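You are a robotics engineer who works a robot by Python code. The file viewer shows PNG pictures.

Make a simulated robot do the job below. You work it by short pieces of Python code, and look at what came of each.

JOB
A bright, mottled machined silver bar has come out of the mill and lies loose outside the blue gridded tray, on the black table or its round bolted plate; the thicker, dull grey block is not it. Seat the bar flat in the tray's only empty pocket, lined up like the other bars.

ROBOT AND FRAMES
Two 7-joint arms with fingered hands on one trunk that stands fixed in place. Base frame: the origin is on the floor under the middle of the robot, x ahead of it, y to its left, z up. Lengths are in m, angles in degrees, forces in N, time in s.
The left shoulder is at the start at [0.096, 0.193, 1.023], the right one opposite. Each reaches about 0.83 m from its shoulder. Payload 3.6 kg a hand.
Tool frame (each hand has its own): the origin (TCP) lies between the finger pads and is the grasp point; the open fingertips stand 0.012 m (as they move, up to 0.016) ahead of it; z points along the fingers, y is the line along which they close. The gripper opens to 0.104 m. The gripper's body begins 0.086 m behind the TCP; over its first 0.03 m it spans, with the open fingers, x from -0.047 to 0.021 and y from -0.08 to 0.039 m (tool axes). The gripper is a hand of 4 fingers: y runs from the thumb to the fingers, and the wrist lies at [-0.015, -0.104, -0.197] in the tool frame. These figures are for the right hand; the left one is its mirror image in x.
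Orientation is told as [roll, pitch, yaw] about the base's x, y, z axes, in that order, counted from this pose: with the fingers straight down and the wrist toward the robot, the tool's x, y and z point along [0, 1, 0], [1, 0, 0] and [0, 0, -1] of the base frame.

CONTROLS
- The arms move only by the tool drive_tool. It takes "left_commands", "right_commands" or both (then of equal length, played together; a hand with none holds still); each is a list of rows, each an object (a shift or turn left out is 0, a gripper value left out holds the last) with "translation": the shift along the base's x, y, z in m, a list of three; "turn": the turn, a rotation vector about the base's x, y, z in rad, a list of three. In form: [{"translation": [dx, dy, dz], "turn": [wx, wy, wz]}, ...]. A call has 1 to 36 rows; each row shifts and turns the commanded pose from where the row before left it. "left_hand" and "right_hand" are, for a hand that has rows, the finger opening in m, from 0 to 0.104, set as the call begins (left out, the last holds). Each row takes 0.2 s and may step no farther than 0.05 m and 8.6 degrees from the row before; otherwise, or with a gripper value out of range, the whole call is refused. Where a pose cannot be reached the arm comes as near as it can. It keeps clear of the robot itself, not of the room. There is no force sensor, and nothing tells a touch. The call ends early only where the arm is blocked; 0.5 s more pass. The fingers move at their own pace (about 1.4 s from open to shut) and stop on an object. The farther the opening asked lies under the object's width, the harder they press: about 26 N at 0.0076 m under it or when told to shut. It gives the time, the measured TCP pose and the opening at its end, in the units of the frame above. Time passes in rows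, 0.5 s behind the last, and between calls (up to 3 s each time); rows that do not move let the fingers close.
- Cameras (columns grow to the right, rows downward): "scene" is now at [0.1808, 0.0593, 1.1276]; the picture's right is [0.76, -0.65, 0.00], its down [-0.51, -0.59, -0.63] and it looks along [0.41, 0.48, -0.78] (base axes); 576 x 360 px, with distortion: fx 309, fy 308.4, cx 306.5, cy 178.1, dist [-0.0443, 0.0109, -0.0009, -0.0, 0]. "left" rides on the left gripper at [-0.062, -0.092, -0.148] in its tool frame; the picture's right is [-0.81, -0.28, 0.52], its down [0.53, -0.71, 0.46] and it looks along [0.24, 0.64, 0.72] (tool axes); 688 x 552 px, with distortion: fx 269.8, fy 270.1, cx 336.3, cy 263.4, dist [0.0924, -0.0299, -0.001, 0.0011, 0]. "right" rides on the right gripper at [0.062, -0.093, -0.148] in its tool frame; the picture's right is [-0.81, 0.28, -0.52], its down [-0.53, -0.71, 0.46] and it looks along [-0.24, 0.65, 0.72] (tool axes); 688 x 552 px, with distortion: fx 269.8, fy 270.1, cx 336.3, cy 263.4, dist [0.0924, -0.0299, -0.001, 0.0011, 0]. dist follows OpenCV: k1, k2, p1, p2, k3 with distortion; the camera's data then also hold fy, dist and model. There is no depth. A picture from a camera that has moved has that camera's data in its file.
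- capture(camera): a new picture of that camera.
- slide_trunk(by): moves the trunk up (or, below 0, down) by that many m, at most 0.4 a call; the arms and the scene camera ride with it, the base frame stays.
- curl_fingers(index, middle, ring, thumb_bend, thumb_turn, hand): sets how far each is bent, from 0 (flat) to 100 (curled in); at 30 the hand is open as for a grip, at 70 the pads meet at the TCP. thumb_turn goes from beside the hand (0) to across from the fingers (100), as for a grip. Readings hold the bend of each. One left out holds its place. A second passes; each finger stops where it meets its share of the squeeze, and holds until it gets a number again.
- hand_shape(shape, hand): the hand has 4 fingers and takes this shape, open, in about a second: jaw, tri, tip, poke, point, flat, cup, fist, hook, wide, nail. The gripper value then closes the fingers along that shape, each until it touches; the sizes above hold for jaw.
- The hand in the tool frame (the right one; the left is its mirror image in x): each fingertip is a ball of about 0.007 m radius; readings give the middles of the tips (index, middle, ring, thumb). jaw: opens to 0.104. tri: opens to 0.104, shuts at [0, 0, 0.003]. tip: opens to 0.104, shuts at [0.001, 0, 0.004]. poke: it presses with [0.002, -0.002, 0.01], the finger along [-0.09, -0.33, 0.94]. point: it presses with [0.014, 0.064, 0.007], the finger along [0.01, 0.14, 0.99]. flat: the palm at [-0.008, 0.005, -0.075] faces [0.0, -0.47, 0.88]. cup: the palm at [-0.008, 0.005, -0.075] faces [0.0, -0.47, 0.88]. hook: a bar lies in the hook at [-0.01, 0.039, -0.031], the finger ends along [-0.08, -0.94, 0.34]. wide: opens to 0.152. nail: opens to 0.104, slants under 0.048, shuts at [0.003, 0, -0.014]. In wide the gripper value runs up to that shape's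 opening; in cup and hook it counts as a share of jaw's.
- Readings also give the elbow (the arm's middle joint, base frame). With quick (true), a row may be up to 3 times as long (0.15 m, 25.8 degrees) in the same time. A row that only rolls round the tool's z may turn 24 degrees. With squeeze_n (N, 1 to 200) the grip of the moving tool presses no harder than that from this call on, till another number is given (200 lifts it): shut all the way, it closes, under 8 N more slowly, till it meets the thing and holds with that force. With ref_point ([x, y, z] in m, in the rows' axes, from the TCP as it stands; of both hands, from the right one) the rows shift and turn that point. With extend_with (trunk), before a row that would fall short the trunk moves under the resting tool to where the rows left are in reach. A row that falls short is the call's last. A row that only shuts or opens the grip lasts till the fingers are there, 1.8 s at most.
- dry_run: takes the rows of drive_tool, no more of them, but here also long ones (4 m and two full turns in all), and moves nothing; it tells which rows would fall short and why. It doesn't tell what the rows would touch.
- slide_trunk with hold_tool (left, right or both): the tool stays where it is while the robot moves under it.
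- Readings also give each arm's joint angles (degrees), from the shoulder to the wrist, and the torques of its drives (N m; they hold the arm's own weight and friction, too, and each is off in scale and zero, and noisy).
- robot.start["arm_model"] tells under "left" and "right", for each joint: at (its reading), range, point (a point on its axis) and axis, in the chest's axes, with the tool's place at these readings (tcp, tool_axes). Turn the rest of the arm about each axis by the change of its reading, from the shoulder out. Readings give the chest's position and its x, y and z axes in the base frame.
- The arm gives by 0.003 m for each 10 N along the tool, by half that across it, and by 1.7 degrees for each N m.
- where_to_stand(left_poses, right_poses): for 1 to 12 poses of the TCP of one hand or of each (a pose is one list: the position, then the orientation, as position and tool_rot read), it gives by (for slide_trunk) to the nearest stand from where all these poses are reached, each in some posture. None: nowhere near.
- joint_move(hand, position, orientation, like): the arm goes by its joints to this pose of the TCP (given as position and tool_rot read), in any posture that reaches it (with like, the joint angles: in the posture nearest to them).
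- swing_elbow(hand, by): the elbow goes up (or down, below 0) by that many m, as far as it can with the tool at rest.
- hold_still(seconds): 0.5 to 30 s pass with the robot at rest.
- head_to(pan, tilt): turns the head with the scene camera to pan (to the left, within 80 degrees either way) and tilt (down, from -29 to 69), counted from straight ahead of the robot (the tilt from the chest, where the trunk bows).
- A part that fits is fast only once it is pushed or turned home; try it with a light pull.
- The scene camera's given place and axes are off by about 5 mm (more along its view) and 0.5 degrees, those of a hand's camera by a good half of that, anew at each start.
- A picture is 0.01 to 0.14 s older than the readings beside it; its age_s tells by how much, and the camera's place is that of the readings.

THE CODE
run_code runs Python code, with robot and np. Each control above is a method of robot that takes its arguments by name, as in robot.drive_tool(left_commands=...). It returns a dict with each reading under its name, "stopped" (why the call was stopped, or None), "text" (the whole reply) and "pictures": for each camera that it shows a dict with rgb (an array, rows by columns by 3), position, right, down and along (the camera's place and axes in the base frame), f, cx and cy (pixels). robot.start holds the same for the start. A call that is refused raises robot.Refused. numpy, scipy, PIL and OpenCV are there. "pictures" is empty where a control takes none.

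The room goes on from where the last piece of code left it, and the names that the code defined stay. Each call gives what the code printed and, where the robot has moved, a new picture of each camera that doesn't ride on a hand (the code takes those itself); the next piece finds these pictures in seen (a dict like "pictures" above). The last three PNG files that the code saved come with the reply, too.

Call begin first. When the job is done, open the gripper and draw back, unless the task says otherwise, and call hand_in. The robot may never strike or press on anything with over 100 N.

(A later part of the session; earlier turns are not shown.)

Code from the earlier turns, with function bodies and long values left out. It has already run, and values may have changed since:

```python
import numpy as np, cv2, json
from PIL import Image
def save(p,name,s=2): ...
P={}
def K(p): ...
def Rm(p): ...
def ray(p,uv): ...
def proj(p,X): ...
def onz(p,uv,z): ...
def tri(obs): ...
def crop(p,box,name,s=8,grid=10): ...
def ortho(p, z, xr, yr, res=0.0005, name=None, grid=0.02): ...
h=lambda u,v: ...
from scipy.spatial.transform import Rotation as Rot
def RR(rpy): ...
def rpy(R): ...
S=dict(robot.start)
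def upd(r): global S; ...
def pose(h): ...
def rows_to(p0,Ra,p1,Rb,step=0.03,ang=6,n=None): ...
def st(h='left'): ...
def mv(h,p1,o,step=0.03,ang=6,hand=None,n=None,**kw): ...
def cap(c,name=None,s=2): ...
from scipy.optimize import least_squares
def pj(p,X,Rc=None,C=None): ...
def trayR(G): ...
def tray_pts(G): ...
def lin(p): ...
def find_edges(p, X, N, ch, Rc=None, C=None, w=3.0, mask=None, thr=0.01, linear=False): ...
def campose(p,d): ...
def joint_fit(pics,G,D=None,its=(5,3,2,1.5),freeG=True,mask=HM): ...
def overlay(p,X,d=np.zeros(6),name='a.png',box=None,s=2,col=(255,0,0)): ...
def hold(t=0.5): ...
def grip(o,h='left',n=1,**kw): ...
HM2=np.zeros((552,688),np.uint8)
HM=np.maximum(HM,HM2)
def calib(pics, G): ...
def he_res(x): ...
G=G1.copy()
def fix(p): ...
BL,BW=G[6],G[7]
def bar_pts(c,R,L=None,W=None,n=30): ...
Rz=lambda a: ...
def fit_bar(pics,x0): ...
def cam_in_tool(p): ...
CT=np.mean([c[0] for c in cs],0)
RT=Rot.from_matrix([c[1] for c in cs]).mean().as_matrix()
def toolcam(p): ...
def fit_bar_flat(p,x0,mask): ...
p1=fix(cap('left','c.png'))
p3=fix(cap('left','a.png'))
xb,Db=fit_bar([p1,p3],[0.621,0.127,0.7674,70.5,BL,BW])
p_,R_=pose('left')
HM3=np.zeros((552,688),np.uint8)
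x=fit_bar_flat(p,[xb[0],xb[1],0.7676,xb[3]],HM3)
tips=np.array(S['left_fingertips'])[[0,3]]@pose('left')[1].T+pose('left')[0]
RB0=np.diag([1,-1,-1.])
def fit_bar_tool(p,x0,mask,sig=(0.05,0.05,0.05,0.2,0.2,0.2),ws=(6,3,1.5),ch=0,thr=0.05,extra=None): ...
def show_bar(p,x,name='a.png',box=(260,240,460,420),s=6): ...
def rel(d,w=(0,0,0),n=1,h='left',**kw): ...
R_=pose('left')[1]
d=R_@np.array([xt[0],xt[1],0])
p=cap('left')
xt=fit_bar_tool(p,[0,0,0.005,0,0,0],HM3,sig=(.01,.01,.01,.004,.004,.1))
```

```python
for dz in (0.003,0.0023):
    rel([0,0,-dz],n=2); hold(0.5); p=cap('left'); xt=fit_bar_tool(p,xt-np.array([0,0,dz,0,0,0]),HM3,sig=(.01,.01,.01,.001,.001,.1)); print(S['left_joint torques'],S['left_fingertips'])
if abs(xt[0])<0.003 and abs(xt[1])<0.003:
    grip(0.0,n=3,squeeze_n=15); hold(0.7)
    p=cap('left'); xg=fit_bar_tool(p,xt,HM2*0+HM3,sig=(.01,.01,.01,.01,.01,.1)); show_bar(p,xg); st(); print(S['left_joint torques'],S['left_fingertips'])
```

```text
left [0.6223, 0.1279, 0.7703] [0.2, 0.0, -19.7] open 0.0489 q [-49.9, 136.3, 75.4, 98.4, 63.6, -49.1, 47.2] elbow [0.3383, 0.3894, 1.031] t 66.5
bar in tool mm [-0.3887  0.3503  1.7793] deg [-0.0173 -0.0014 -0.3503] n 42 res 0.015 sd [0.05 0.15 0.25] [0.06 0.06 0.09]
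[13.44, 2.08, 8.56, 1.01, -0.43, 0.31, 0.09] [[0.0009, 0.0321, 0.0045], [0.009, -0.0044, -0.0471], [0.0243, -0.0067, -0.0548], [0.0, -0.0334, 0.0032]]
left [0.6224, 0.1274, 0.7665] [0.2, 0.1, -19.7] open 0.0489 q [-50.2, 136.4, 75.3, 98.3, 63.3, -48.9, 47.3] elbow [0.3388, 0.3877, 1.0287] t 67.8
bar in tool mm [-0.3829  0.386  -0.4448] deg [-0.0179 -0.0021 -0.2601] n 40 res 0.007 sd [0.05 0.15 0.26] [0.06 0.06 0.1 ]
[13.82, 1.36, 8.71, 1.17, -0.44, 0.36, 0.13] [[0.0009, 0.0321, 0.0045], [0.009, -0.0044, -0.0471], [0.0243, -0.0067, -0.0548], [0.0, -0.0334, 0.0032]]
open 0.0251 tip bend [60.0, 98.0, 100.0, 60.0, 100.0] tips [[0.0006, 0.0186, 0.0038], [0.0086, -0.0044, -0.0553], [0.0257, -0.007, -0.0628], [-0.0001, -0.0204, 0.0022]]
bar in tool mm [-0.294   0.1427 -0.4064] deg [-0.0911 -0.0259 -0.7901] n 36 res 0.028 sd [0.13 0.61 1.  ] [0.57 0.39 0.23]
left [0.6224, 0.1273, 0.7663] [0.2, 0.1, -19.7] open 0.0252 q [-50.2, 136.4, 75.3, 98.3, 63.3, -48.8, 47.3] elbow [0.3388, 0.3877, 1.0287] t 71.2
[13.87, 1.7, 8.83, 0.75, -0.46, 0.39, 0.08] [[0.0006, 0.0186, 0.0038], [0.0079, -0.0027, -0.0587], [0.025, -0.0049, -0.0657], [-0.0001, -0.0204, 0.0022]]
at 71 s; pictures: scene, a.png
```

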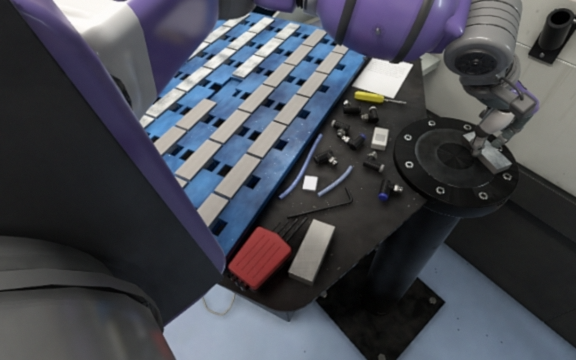

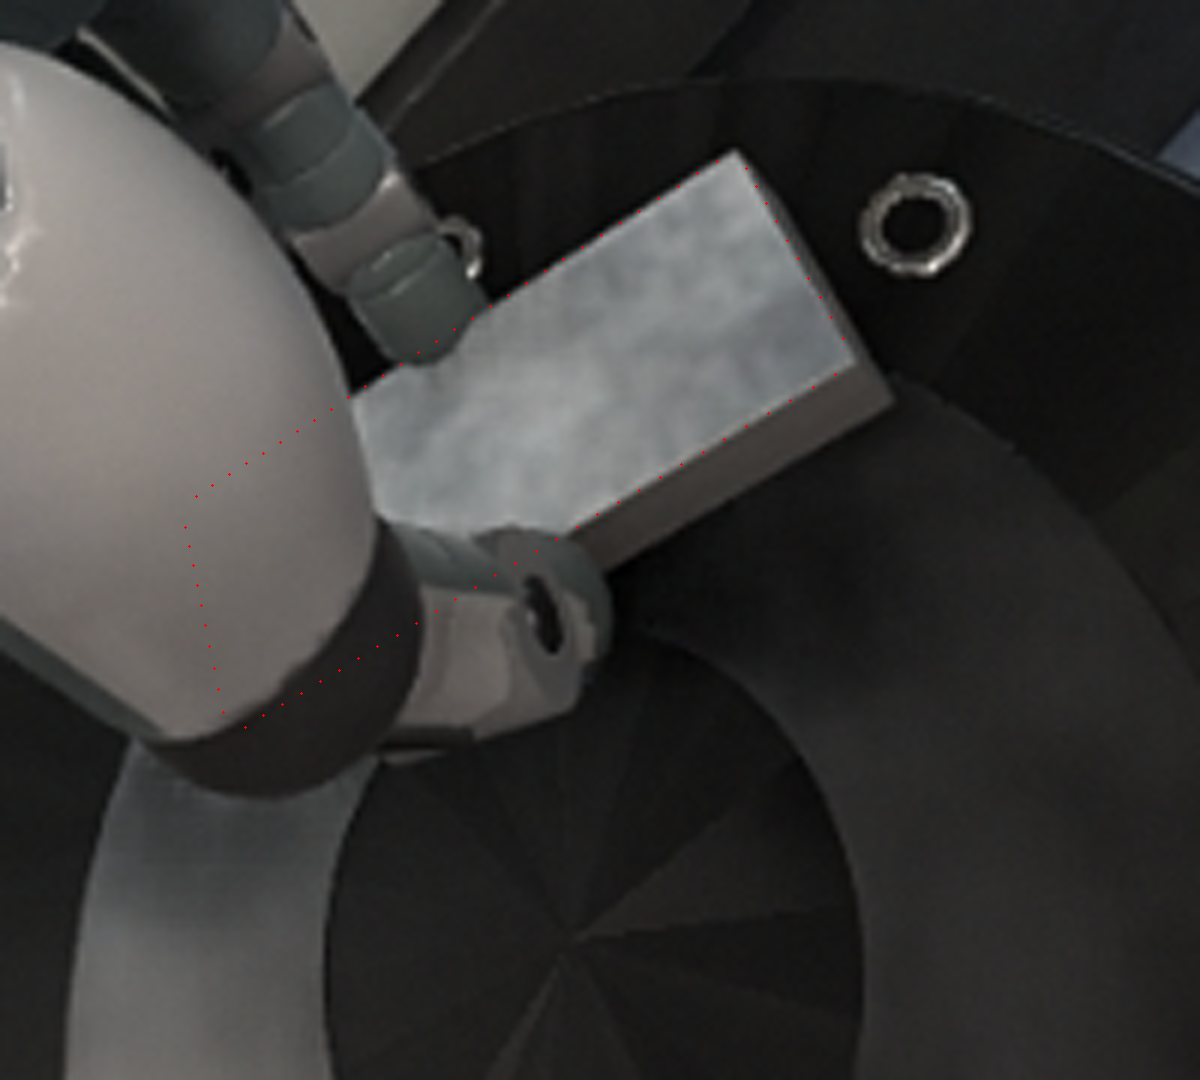

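```python
pg=p
HM4=np.zeros((552,688),np.uint8)
pl=np.array([(0,0),(300,0),(440,180),(510,300),(440,385),(380,400),(395,505),(520,505),(600,540),(635,610),(600,720),(400,800),(250,830),(0,720)])/6+[260,240]
cv2.fillPoly(HM4,[pl.astype(np.int32)],1)
cv2.fillPoly(HM4,[(np.array([(0,410),(100,440),(200,410),(480,355),(560,380),(650,520),(640,600),(650,720),(570,760),(470,680),(400,790),(290,860),(230,980),(130,1104),(0,1104)])/2).astype(np.int32)],1)
xg=fit_bar_tool(pg,xg,HM4,sig=(.01,.01,.01,.002,.002,.1))
rel([0,0,0.015],n=6); hold(1.0)
p=cap('left'); xh=fit_bar_tool(p,xg,HM4,sig=(.003,.003,.002,.03,.1,.1)); show_bar(p,xh); print(S['left_fingertips'],S['left_opening'])
sc=cap('scene'); crop(sc,(430,100,540,200),'b.png',8)
```

```text
bar in tool mm [-0.2737  0.1814 -0.3484] deg [-0.0932 -0.0248 -0.7669] n 34 res 0.019 sd [0.05 0.2  0.32] [0.11 0.11 0.15]
left [0.6223, 0.1275, 0.783] [0.3, 0.0, -19.7] open 0.0252 q [-48.3, 136.1, 75.5, 98.8, 65.3, -50.0, 46.5] elbow [0.3418, 0.3868, 1.0332] t 72.7
bar in tool mm [-0.9244 -0.5168 -1.6376] deg [-0.8509  6.415  -4.2533] n 33 res 0.101 sd [0.23 1.16 1.84] [1.19 1.03 0.49]
[[0.0006, 0.0186, 0.0038], [0.0079, -0.0027, -0.0587], [0.025, -0.0049, -0.0657], [-0.0001, -0.0204, 0.0022]] 0.0252
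at 74 s; pictures: scene, a.png, b.png
```

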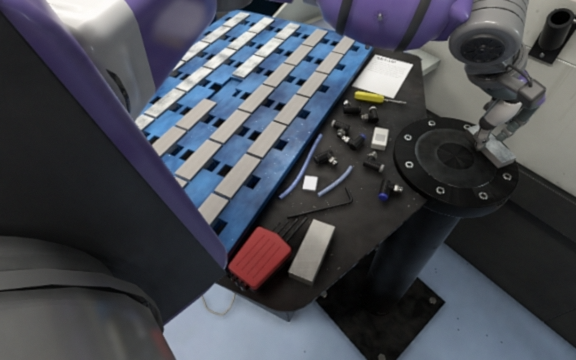

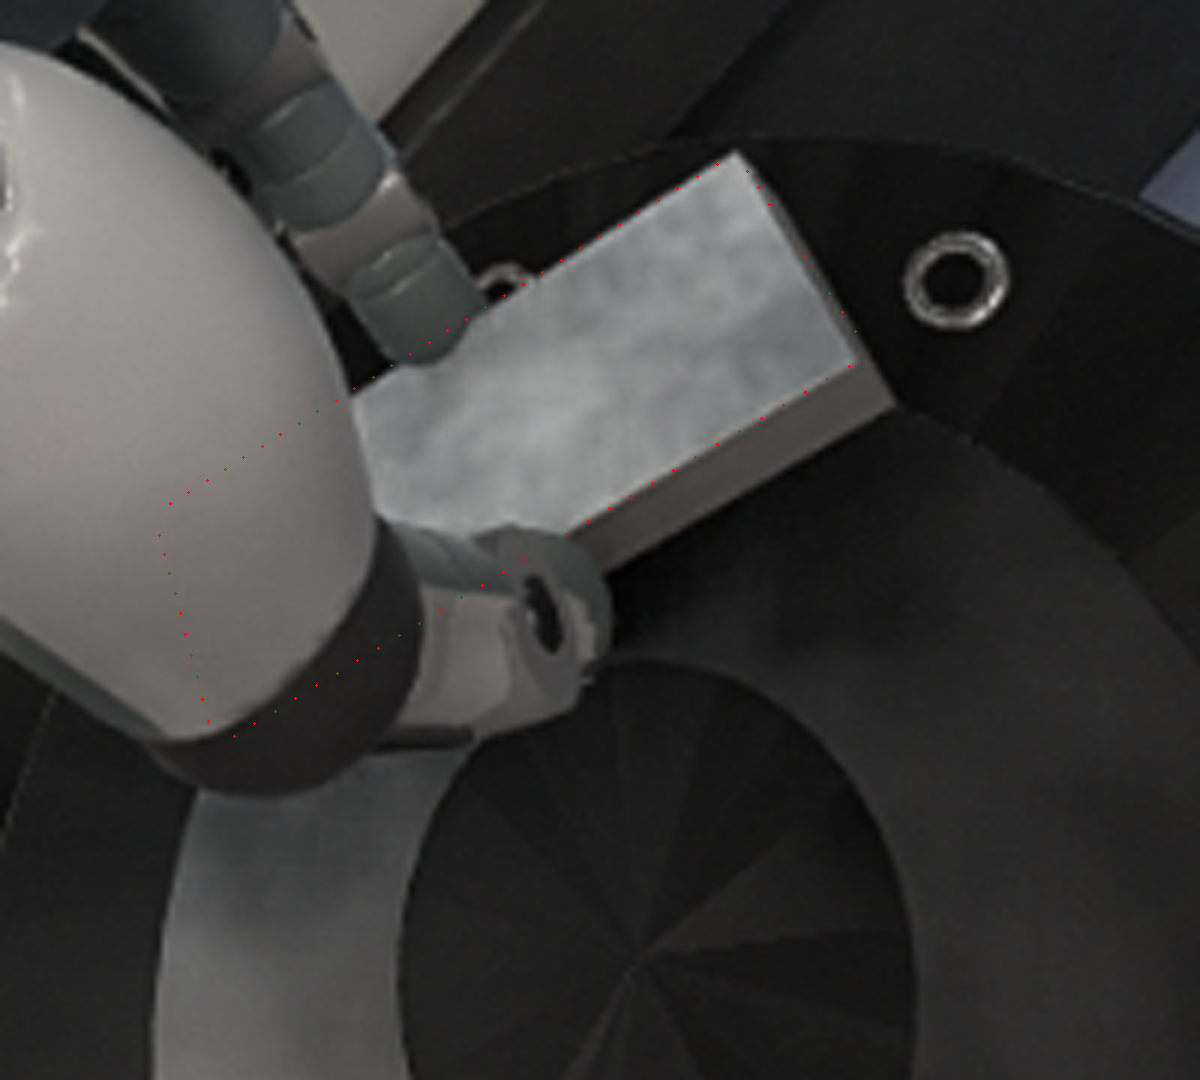

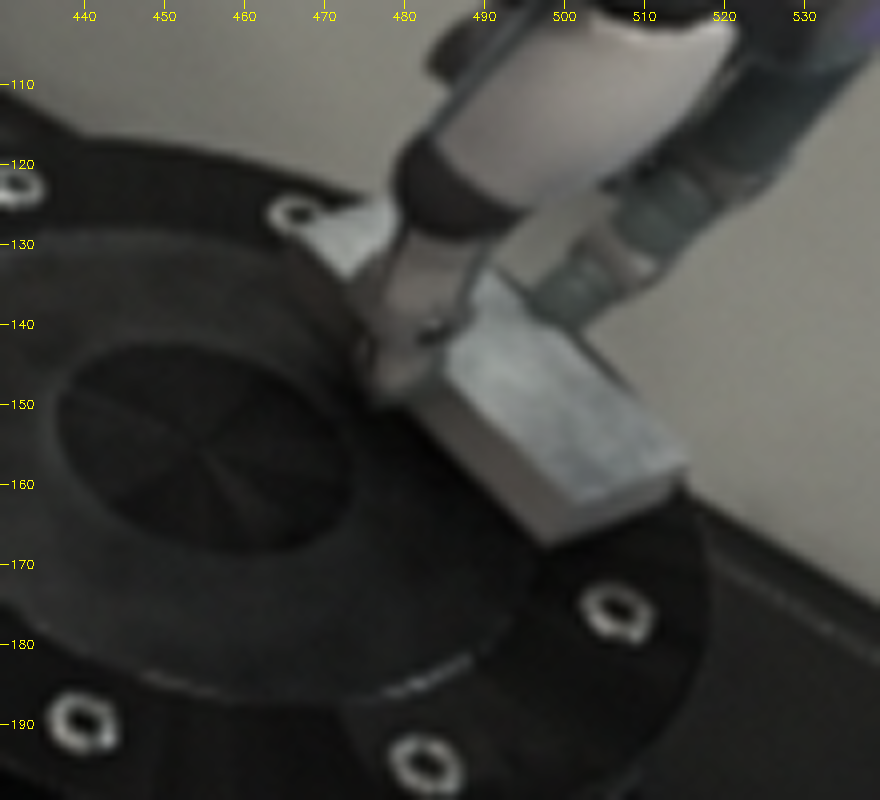

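```python
xh=fit_bar_tool(p,xg,HM4,sig=(.003,.003,.001,.01,.02,.1),ws=(0.9,0.7))
rel([0,0,0.05],n=6)
p_,R_=pose('left')
rows=rows_to(p_,R_,[0.50,0.36,0.835],RR([0,0,-45]),step=0.015,ang=2)
print(robot.dry_run(left_commands=rows)['text'])
mv('left',[0.50,0.36,0.835],[0,0,-45],step=0.015,ang=2); hold(0.5)
p=cap('left','b.png'); xh=fit_bar_tool(p,xg,HM4,sig=(.003,.003,.001,.01,.02,.1),ws=(0.9,0.7)); show_bar(p,xh)
```

```text
bar in tool mm [-0.2785  0.1943 -0.3556] deg [-0.1326  0.3401 -0.7725] n 34 res 0.019 sd [0.1  0.43 0.71] [0.42 0.5  0.27]
left [0.6218, 0.1272, 0.832] [0.3, 0.0, -19.7] open 0.0252 q [-42.5, 135.8, 76.6, 99.3, 71.8, -53.9, 43.5] elbow [0.3359, 0.3892, 1.0612] t 75.3
every row is in reach
left fingertips at the last pose, as now bent (base frame): [[0.514, 0.346, 0.832], [0.505, 0.367, 0.895], [0.515, 0.38, 0.902], [0.486, 0.374, 0.833]]
left [0.4984, 0.3599, 0.8357] [0.0, -0.1, -45.2] open 0.0252 q [-37.0, 95.1, 75.0, 102.1, 111.0, -58.6, -33.5] elbow [0.1507, 0.5007, 1.0298] t 79.4
bar in tool mm [0.2606 0.5606 0.1251] deg [0.1379 0.9982 0.0293] n 33 res 0.027 sd [0.11 0.49 0.8 ] [0.47 0.49 0.25]
at 80 s; pictures: scene, b.png, a.png
```

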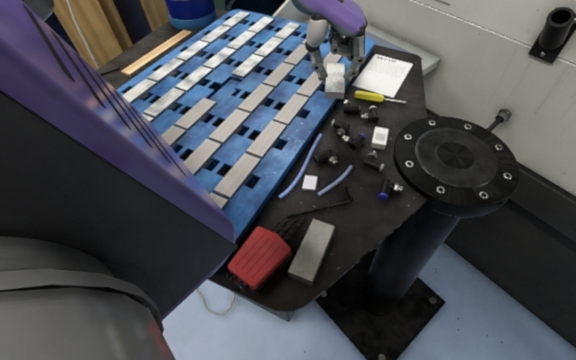

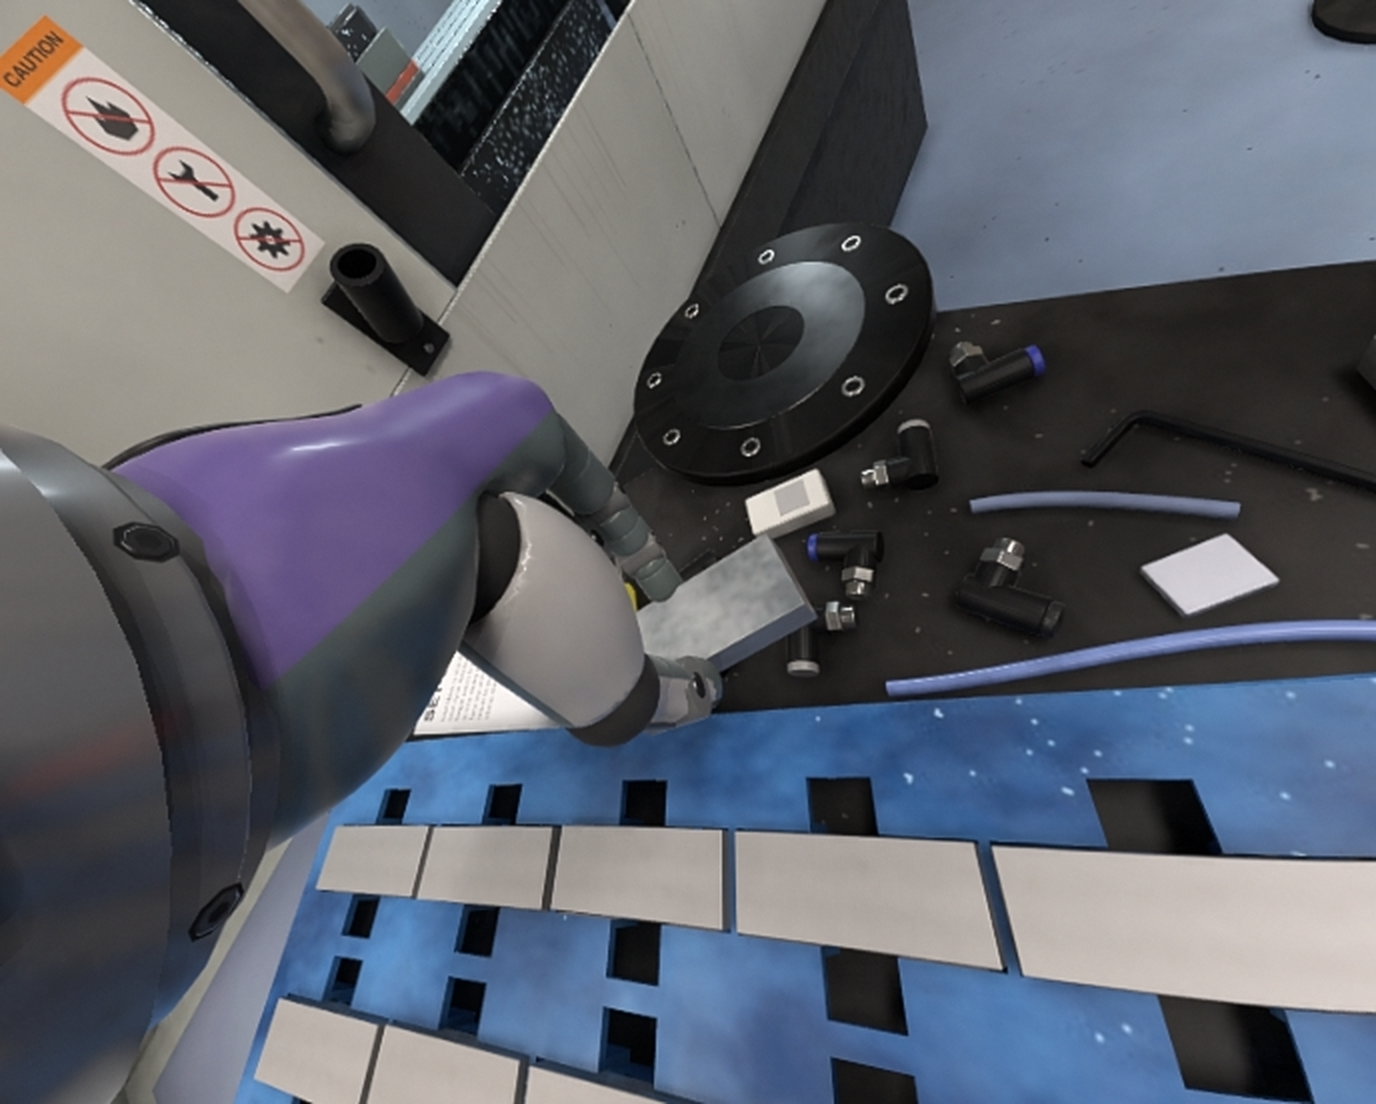

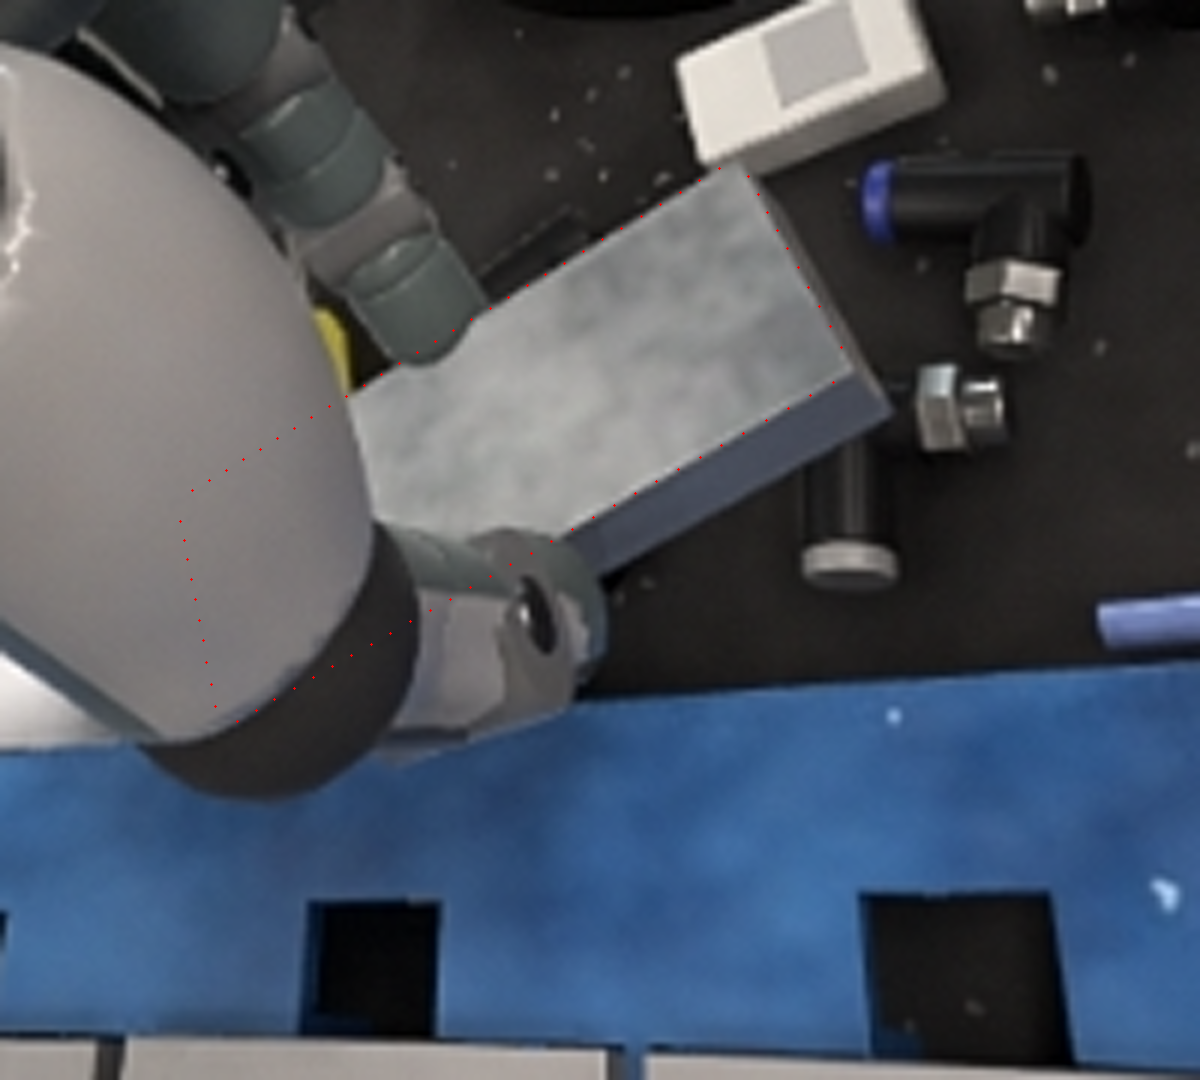

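```python
mv('left',[0.390,0.5525,0.825],[0,0,-67.3],step=0.012,ang=1.5)
mv('left',[0.390,0.5525,0.800],[0,0,-67.3],step=0.008); hold(0.7)
p=cap('left'); xh=fit_bar_tool(p,xh,HM4,sig=(.003,.003,.001,.01,.02,.1),ws=(1.5,0.9,0.7)); show_bar(p,xh,box=(260,240,500,460),s=5)
sc=cap('scene'); crop(sc,(170,20,290,130),'b.png',8)
print(robot.dry_run(right_commands=rows_to(*pose('right'),[0.50,0.05,0.95],RR([0,0,30]),n=4)+rows_to(np.array([0.50,0.05,0.95]),RR([0,0,30]),[0.52,0.33,0.84],RR([0,0,70]),n=6))['text'])
```

```text
left [0.3929, 0.5511, 0.8246] [-0.2, -0.1, -67.1] open 0.0243 q [-33.4, 88.6, 70.2, 66.2, 126.5, -91.4, -91.7] elbow [0.1201, 0.5068, 1.0215] t 84.1
left [0.3901, 0.5523, 0.7987] [0.1, 0.1, -67.4] open 0.0244 q [-35.2, 88.4, 66.9, 66.1, 128.6, -87.8, -95.1] elbow [0.1164, 0.5019, 1.0194] t 85.2
bar in tool mm [ 0.1489  0.3903 -0.0991] deg [ 0.0182  1.4838 -0.5342] n 32 res 0.034 sd [0.1  0.44 0.74] [0.43 0.48 0.24]
right hand would fall short: row 10 (row 10: joint 7 at its end (1 is at the shoulder); short by 0.024 m and 3.0 degrees; no clear posture reaches the last pose from here; it does with the tool turned by [14.0, -5.0, 0.0] degrees about the base axes; with extend_with the robot looks for a place from which the rows are in reach)
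right fingertips at the last pose, as now bent (base frame): [[0.533, 0.387, 0.84], [0.549, 0.382, 0.839], [0.565, 0.376, 0.843], [0.499, 0.275, 0.841]]
at 86 s; pictures: scene, a.png, b.png
```

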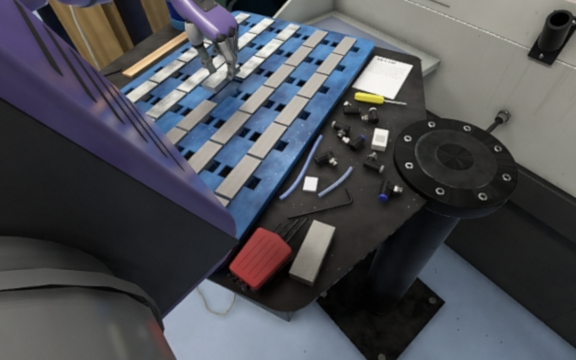

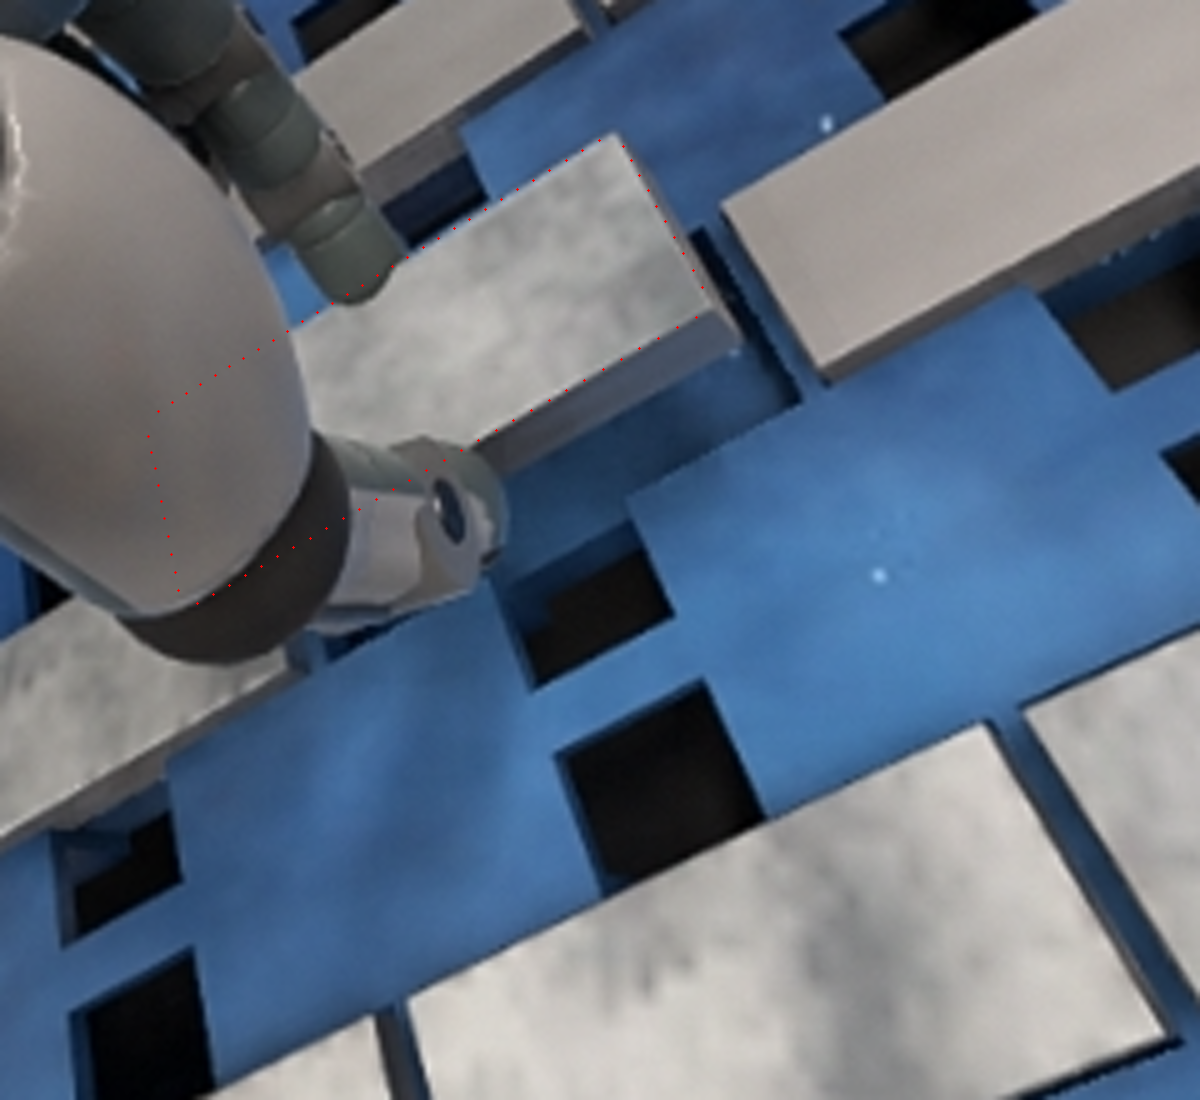

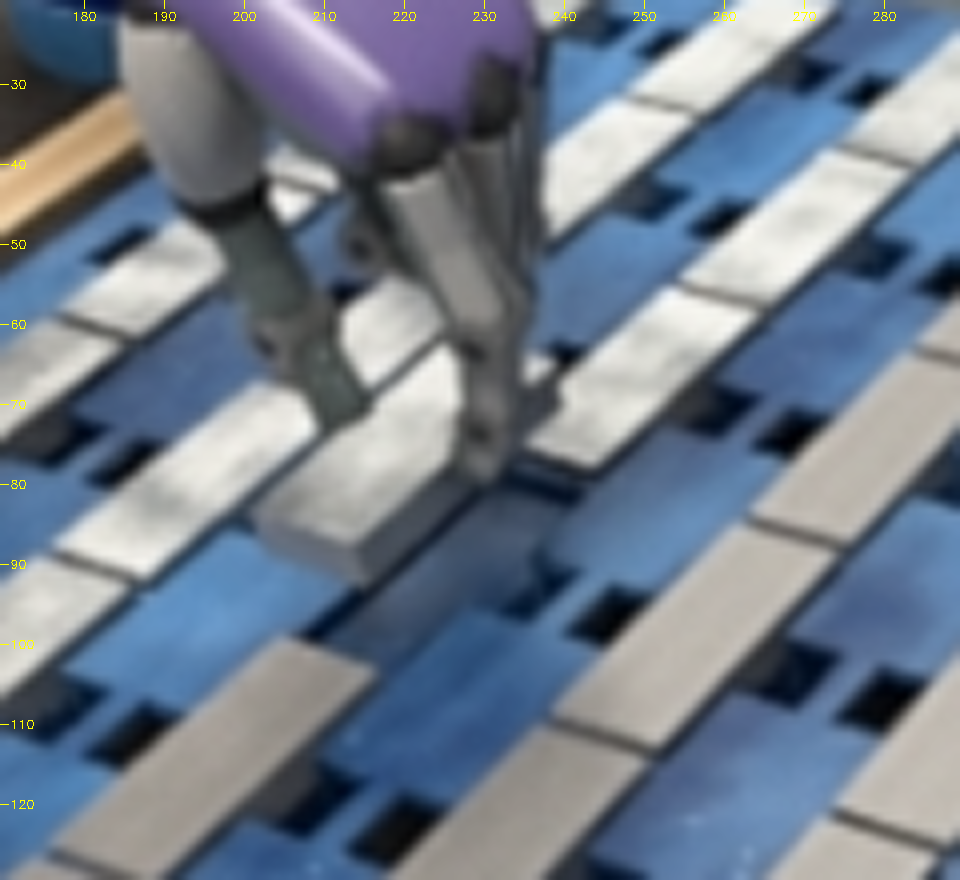

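```python
rel([0,0,0.02],n=3)
for pos,o in [([0.52,0.31,0.85],[0,0,58]),([0.52,0.29,0.85],[0,0,50]),([0.50,0.30,0.87],[0,0,55])]:
    print(pos,o,robot.dry_run(right_commands=rows_to(*pose('right'),[0.52,0.05,0.92],RR([0,0,25]),n=6)+rows_to(np.array([0.52,0.05,0.92]),RR([0,0,25]),pos,RR(o),n=8))['text'])
```

```text
left [0.3893, 0.5527, 0.8201] [0.0, 0.0, -67.4] open 0.0244 q [-32.7, 87.9, 68.9, 66.8, 126.4, -90.8, -92.5] elbow [0.1172, 0.505, 1.0199] t 87.0
[0.52, 0.31, 0.85] [0, 0, 58] every row is in reach
right fingertips at the last pose, as now bent (base frame): [[0.544, 0.363, 0.85], [0.559, 0.355, 0.849], [0.574, 0.346, 0.853], [0.488, 0.26, 0.851]]
[0.52, 0.29, 0.85] [0, 0, 50] every row is in reach
right fingertips at the last pose, as now bent (base frame): [[0.552, 0.339, 0.85], [0.565, 0.328, 0.849], [0.578, 0.317, 0.853], [0.481, 0.245, 0.851]]
[0.5, 0.3, 0.87] [0, 0, 55] every row is in reach
right fingertips at the last pose, as now bent (base frame): [[0.527, 0.351, 0.87], [0.542, 0.342, 0.869], [0.556, 0.332, 0.873], [0.465, 0.251, 0.871]]
at 87 s; pictures: scene
```

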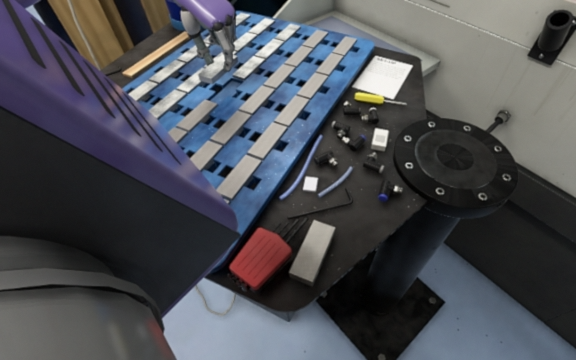

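```python
mv('right',[0.52,0.05,0.92],[0,0,25],step=0.025,ang=4)
mv('right',[0.51,0.31,0.85],[0,0,57],step=0.02,ang=4); st('left'); print(S['chest position'])
rel([0,0,-0.03],n=5); hold(0.7)
pr=cap('right','a.png'); pl_=cap('left')
uv=pj(pr,[[0.39,0.5525,0.78]])[0].astype(int); print(uv)
crop(pr,(uv[0]-90,max(0,uv[1]-70),uv[0]+90,uv[1]+70),'b.png',7)
```

```text
right [0.5207, 0.049, 0.9222] [0.0, 0.2, 25.1] open 0.1039 q [137.8, 23.9, -84.8, 109.3, -109.7, 78.1, -116.8] elbow [0.3817, -0.2919, 1.0847] t 89.6
right [0.5068, 0.3104, 0.8495] [0.2, -0.1, 57.1] open 0.1039 q [127.7, -19.3, -86.8, 59.7, -105.8, 59.0, -154.1] elbow [0.3804, -0.0616, 1.0332] t 92.9
left [0.3887, 0.5523, 0.8204] [0.1, 0.0, -67.4] open 0.0244 q [-33.2, 87.9, 69.5, 66.8, 126.4, -91.0, -92.5] elbow [0.1172, 0.505, 1.0199] t 92.9
[0.0792, -0.0003, 1.0372]
left [0.388, 0.553, 0.7915] [0.1, 0.0, -67.4] open 0.0244 q [-35.4, 88.3, 65.5, 66.3, 129.2, -86.7, -96.0] elbow [0.1146, 0.5042, 1.0177] t 94.3
[137  99]
at 95 s; pictures: scene, a.png, b.png
```

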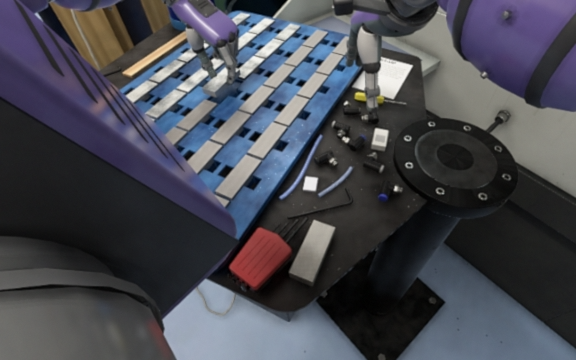

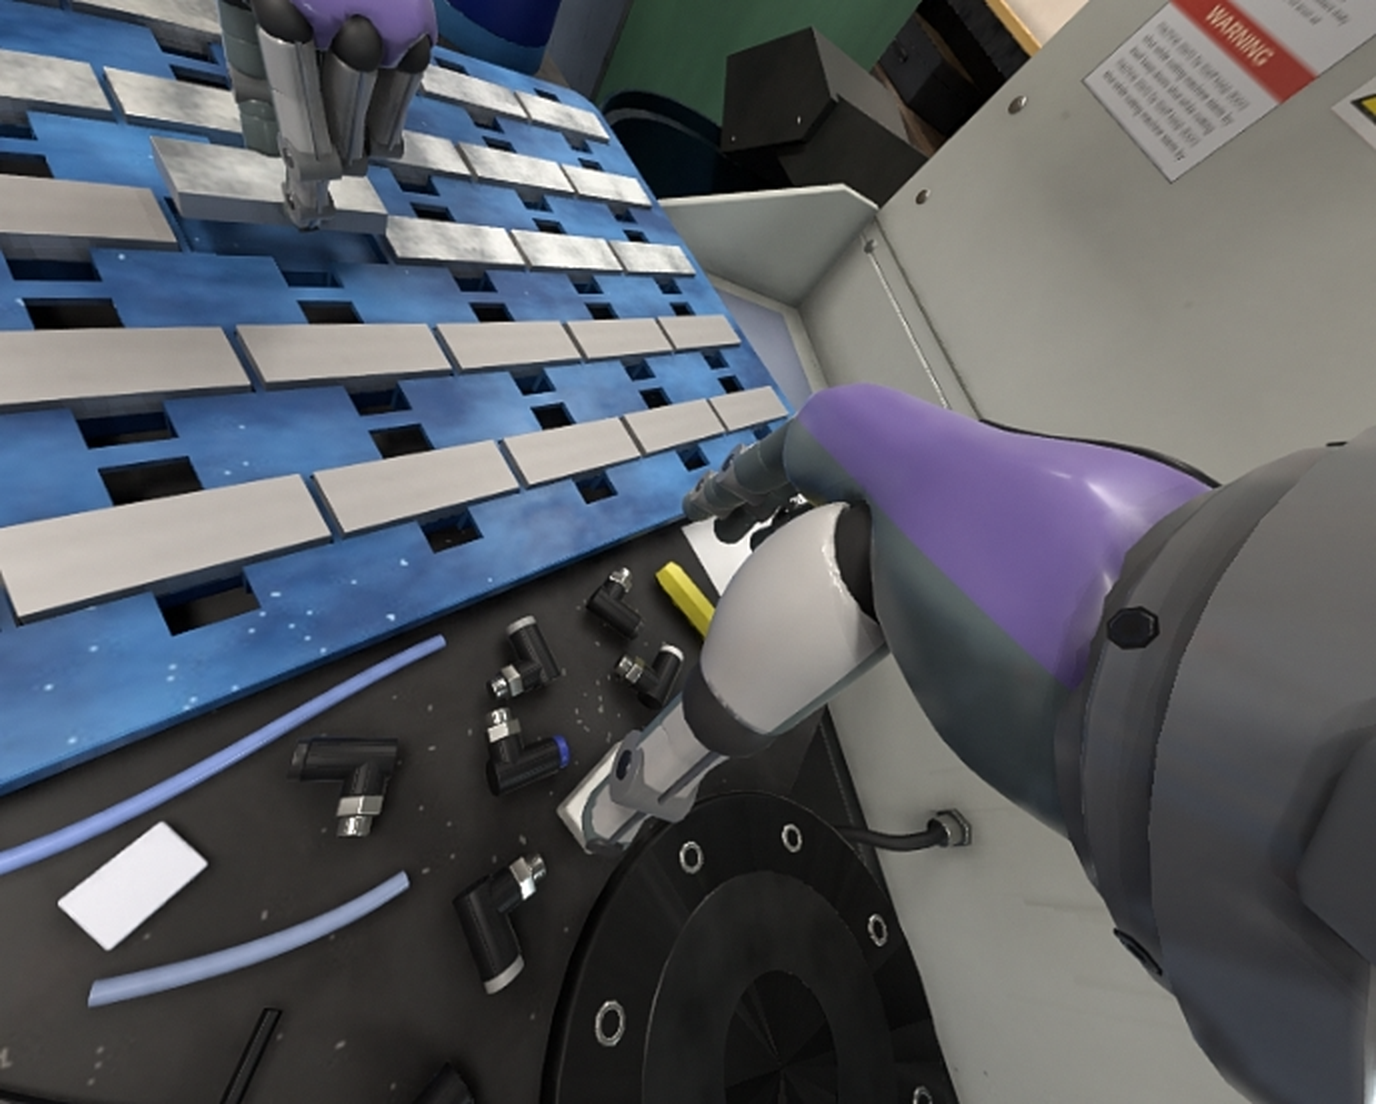

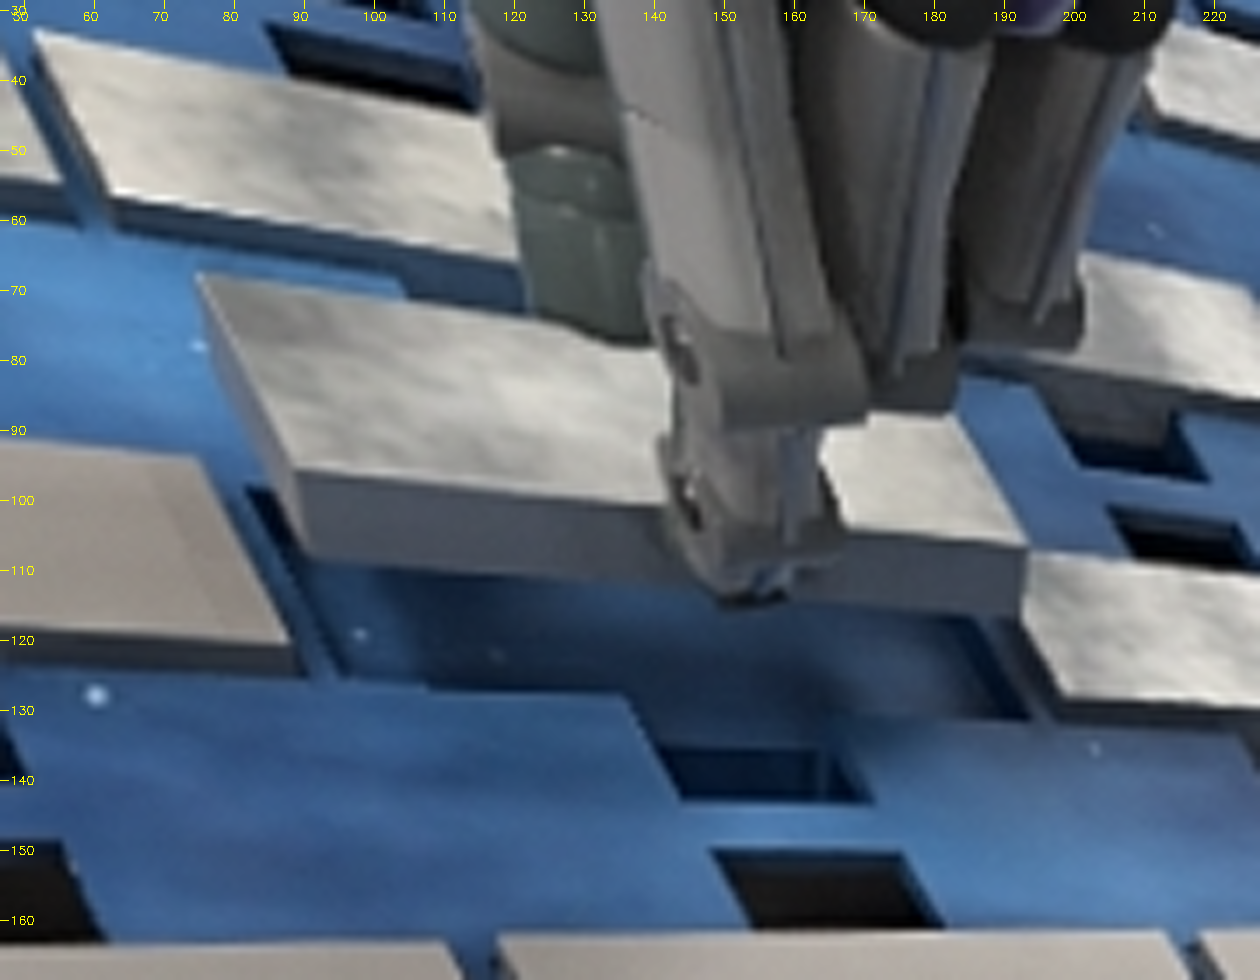

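```python
TH=0.012
HMR0=np.zeros((552,688),np.uint8)
cv2.fillPoly(HMR0,[(np.array([(1376,410),(1200,460),(860,370),(780,410),(670,490),(690,640),(570,820),(600,870),(1000,900),(1376,1104)])/2).astype(np.int32)],1)
def posed(p,d):
    Rc,C=campose(p,d); return dict(p,position=C,right=Rc[0],down=Rc[1],along=Rc[2])
def pnp(p,mask,its=(6,3,1.5,1.2)):
    d=np.zeros(6); X,N,T=tray_pts(G)
    for w in its:
        o,n,ok,gs=find_edges(p,X,N,np.where(T==0,0,2),*campose(p,d),w=w,mask=mask,thr=0.03)
        f=lambda d:np.r_[((pj(p,X[ok],*campose(p,d))-o[ok])*n[ok]).sum(1)/0.2,d/np.array([.003]*3+[.01]*3)]
        s=least_squares(f,d,loss='cauchy' if w<2 else 'soft_l1',x_scale=[.001]*6); d=s.x
    print(' pnp',p['cam'],ok.sum(),round(np.median(abs(s.fun))*.2,3),d); return posed(p,d)
def boxmask(p,c,R,grow=3):
    m=np.zeros(p['rgb'].shape[:2],np.uint8)
    X=np.array([[a*BL/2,b*BW/2,-t*TH] for a in (-1,0,1) for b in (-1,1) for t in (0,1)])@R.T+c
    cv2.fillConvexPoly(m,cv2.convexHull(pj(p,X).astype(np.int32)),1); return cv2.dilate(m,np.ones((2*grow+1,)*2,np.uint8))
def handmask_r(p,tp,Rt):
    m=np.zeros(p['rgb'].shape[:2],np.uint8)
    for segs in ([((0,0.019,0.004),0.012),((0,0.035,-0.02),0.014),((0,0.05,-0.06),0.016)],[((0,-0.02,0.003),0.012),((0,-0.035,-0.02),0.014),((0,-0.05,-0.07),0.02)],[((0.012,0.03,-0.035),0.016),((0.03,0.03,-0.045),0.016),((0.03,0.04,-0.1),0.02),((0,-0.04,-0.1),0.02)]):
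        pts=[np.array(c)+r*np.array(d_) for c,r in segs for d_ in [(1,0,0),(-1,0,0),(0,1,0),(0,-1,0),(0,0,.8),(0,0,-1),(.7,.7,0),(-.7,.7,0),(.7,-.7,0),(-.7,-.7,0)]]
        uv=pj(p,np.array(pts)@Rt.T+tp); uv=uv[uv[:,0]>-900]
        cv2.fillConvexPoly(m,cv2.convexHull(uv.astype(np.int32)),1)
    return m
def measure(pl,pr,xh,hm=None,ws=(1.8,1.2,0.9),show=True):
    hm=HM4 if hm is None else hm
    Rb=Rot.from_rotvec(xh[3:]).as_matrix()@RB0
    ql=pnp(fix(pl),np.maximum(hm,boxmask(toolcam(pl),xh[:3],Rb)))
    Rt=Rm(ql).T@RT; tp=ql['position']-Rt@CT
    c0=tp+Rt@xh[:3]; Rw=Rt@Rb
    hr=np.maximum(HMR0,handmask_r(pr,tp,Rt))
    qr=pnp(pr,np.maximum(hr,boxmask(pr,c0,Rw,5))); hr=np.maximum(HMR0,handmask_r(qr,tp,Rt))
    x=np.zeros(6); bp=lambda x:bar_pts(c0+x[:3],Rot.from_rotvec(x[3:]).as_matrix()@Rw)
    for w in ws:
        X,N=bp(x); E=[find_edges(q,X,N,np.zeros(len(X),int),w=w,mask=m,thr=0.04) for q,m in ((ql,hm),(qr,hr))]
        f=lambda x:np.concatenate([((pj(q,bp(x)[0][ok])-o[ok])*n[ok]).sum(1)/0.2 for q,(o,n,ok,gs) in zip((ql,qr),E)]+[x/np.array([.002]*3+[.04]*3)])
        s=least_squares(f,x,loss='cauchy',x_scale=[.001]*3+[.02]*3); x=s.x
    sd=np.sqrt(np.diag(np.linalg.inv(s.jac.T@s.jac)))
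    c=c0+x[:3]; Rn=Rot.from_rotvec(x[3:]).as_matrix()@Rw; T=trayR(G)
    e=T.T@(c-G[:3]); w=Rot.from_matrix(T.T@Rn).as_rotvec()
    xn=np.r_[Rt.T@(c-tp),Rot.from_matrix(Rt.T@Rn@RB0.T).as_rotvec()]
    print('bar top in tray frame mm',np.round(e*1000,2),'deg',np.round(np.degrees(w),2),'n',[int(k[2].sum()) for k in E],'res',round(np.median(abs(s.fun))*.2,3),'sd',np.round(sd[:3]*1e3,2),np.round(np.degrees(sd[3:]),2))
    print('in tool',np.round(xn[:3]*1e3,2),np.round(np.degrees(xn[3:]),2),' tool in tray',np.round(T.T@(tp-G[:3])*1e3,2))
    if show:
        ims=[]
        for q,m,k,box,s_ in ((ql,hm,E[0],(280,250,450,380),6),(qr,hr,E[1],(55,50,225,180),6)):
            x0,y0,x1,y1=box; im=cv2.resize(q['rgb'][y0:y1,x0:x1],None,fx=s_,fy=s_,interpolation=cv2.INTER_CUBIC).copy()
            for (u,v),ok in zip(pj(q,bp(x)[0]),k[2]):
                if ok: cv2.circle(im,(int((u-x0+.5)*s_),int((v-y0+.5)*s_)),2,(255,0,0),-1)
            X,N,TT=tray_pts(G)
            for (u,v) in pj(q,X[TT==2]): cv2.circle(im,(int((u-x0+.5)*s_),int((v-y0+.5)*s_)),1,(0,255,0),-1)
            ims.append(im)
        Image.fromarray(np.vstack(ims)).save('a.png')
    return dict(e=e,w=w,xh=xn,c=c,tp=tp,Rt=Rt,ql=ql,qr=qr)
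M=measure(pl_,pr,xh)
```

```text
pnp left 460 0.108 [-0.0006  0.0002 -0.0003 -0.001  -0.0006  0.0001]
 pnp right 649 0.102 [-0.0036 -0.0037  0.0034 -0.0019 -0.005   0.0062]
bar top in tray frame mm [-2.28  1.3  28.68] deg [ 0.47 -0.93  0.  ] n [34, 41] res 0.078 sd [0.05 0.06 0.06] [0.16 0.12 0.15]
in tool [0.19 0.39 0.14] [ 0.48  0.8  -0.26]  tool in tray [-2.47  1.69 28.82]
at 95 s; pictures: a.png
```

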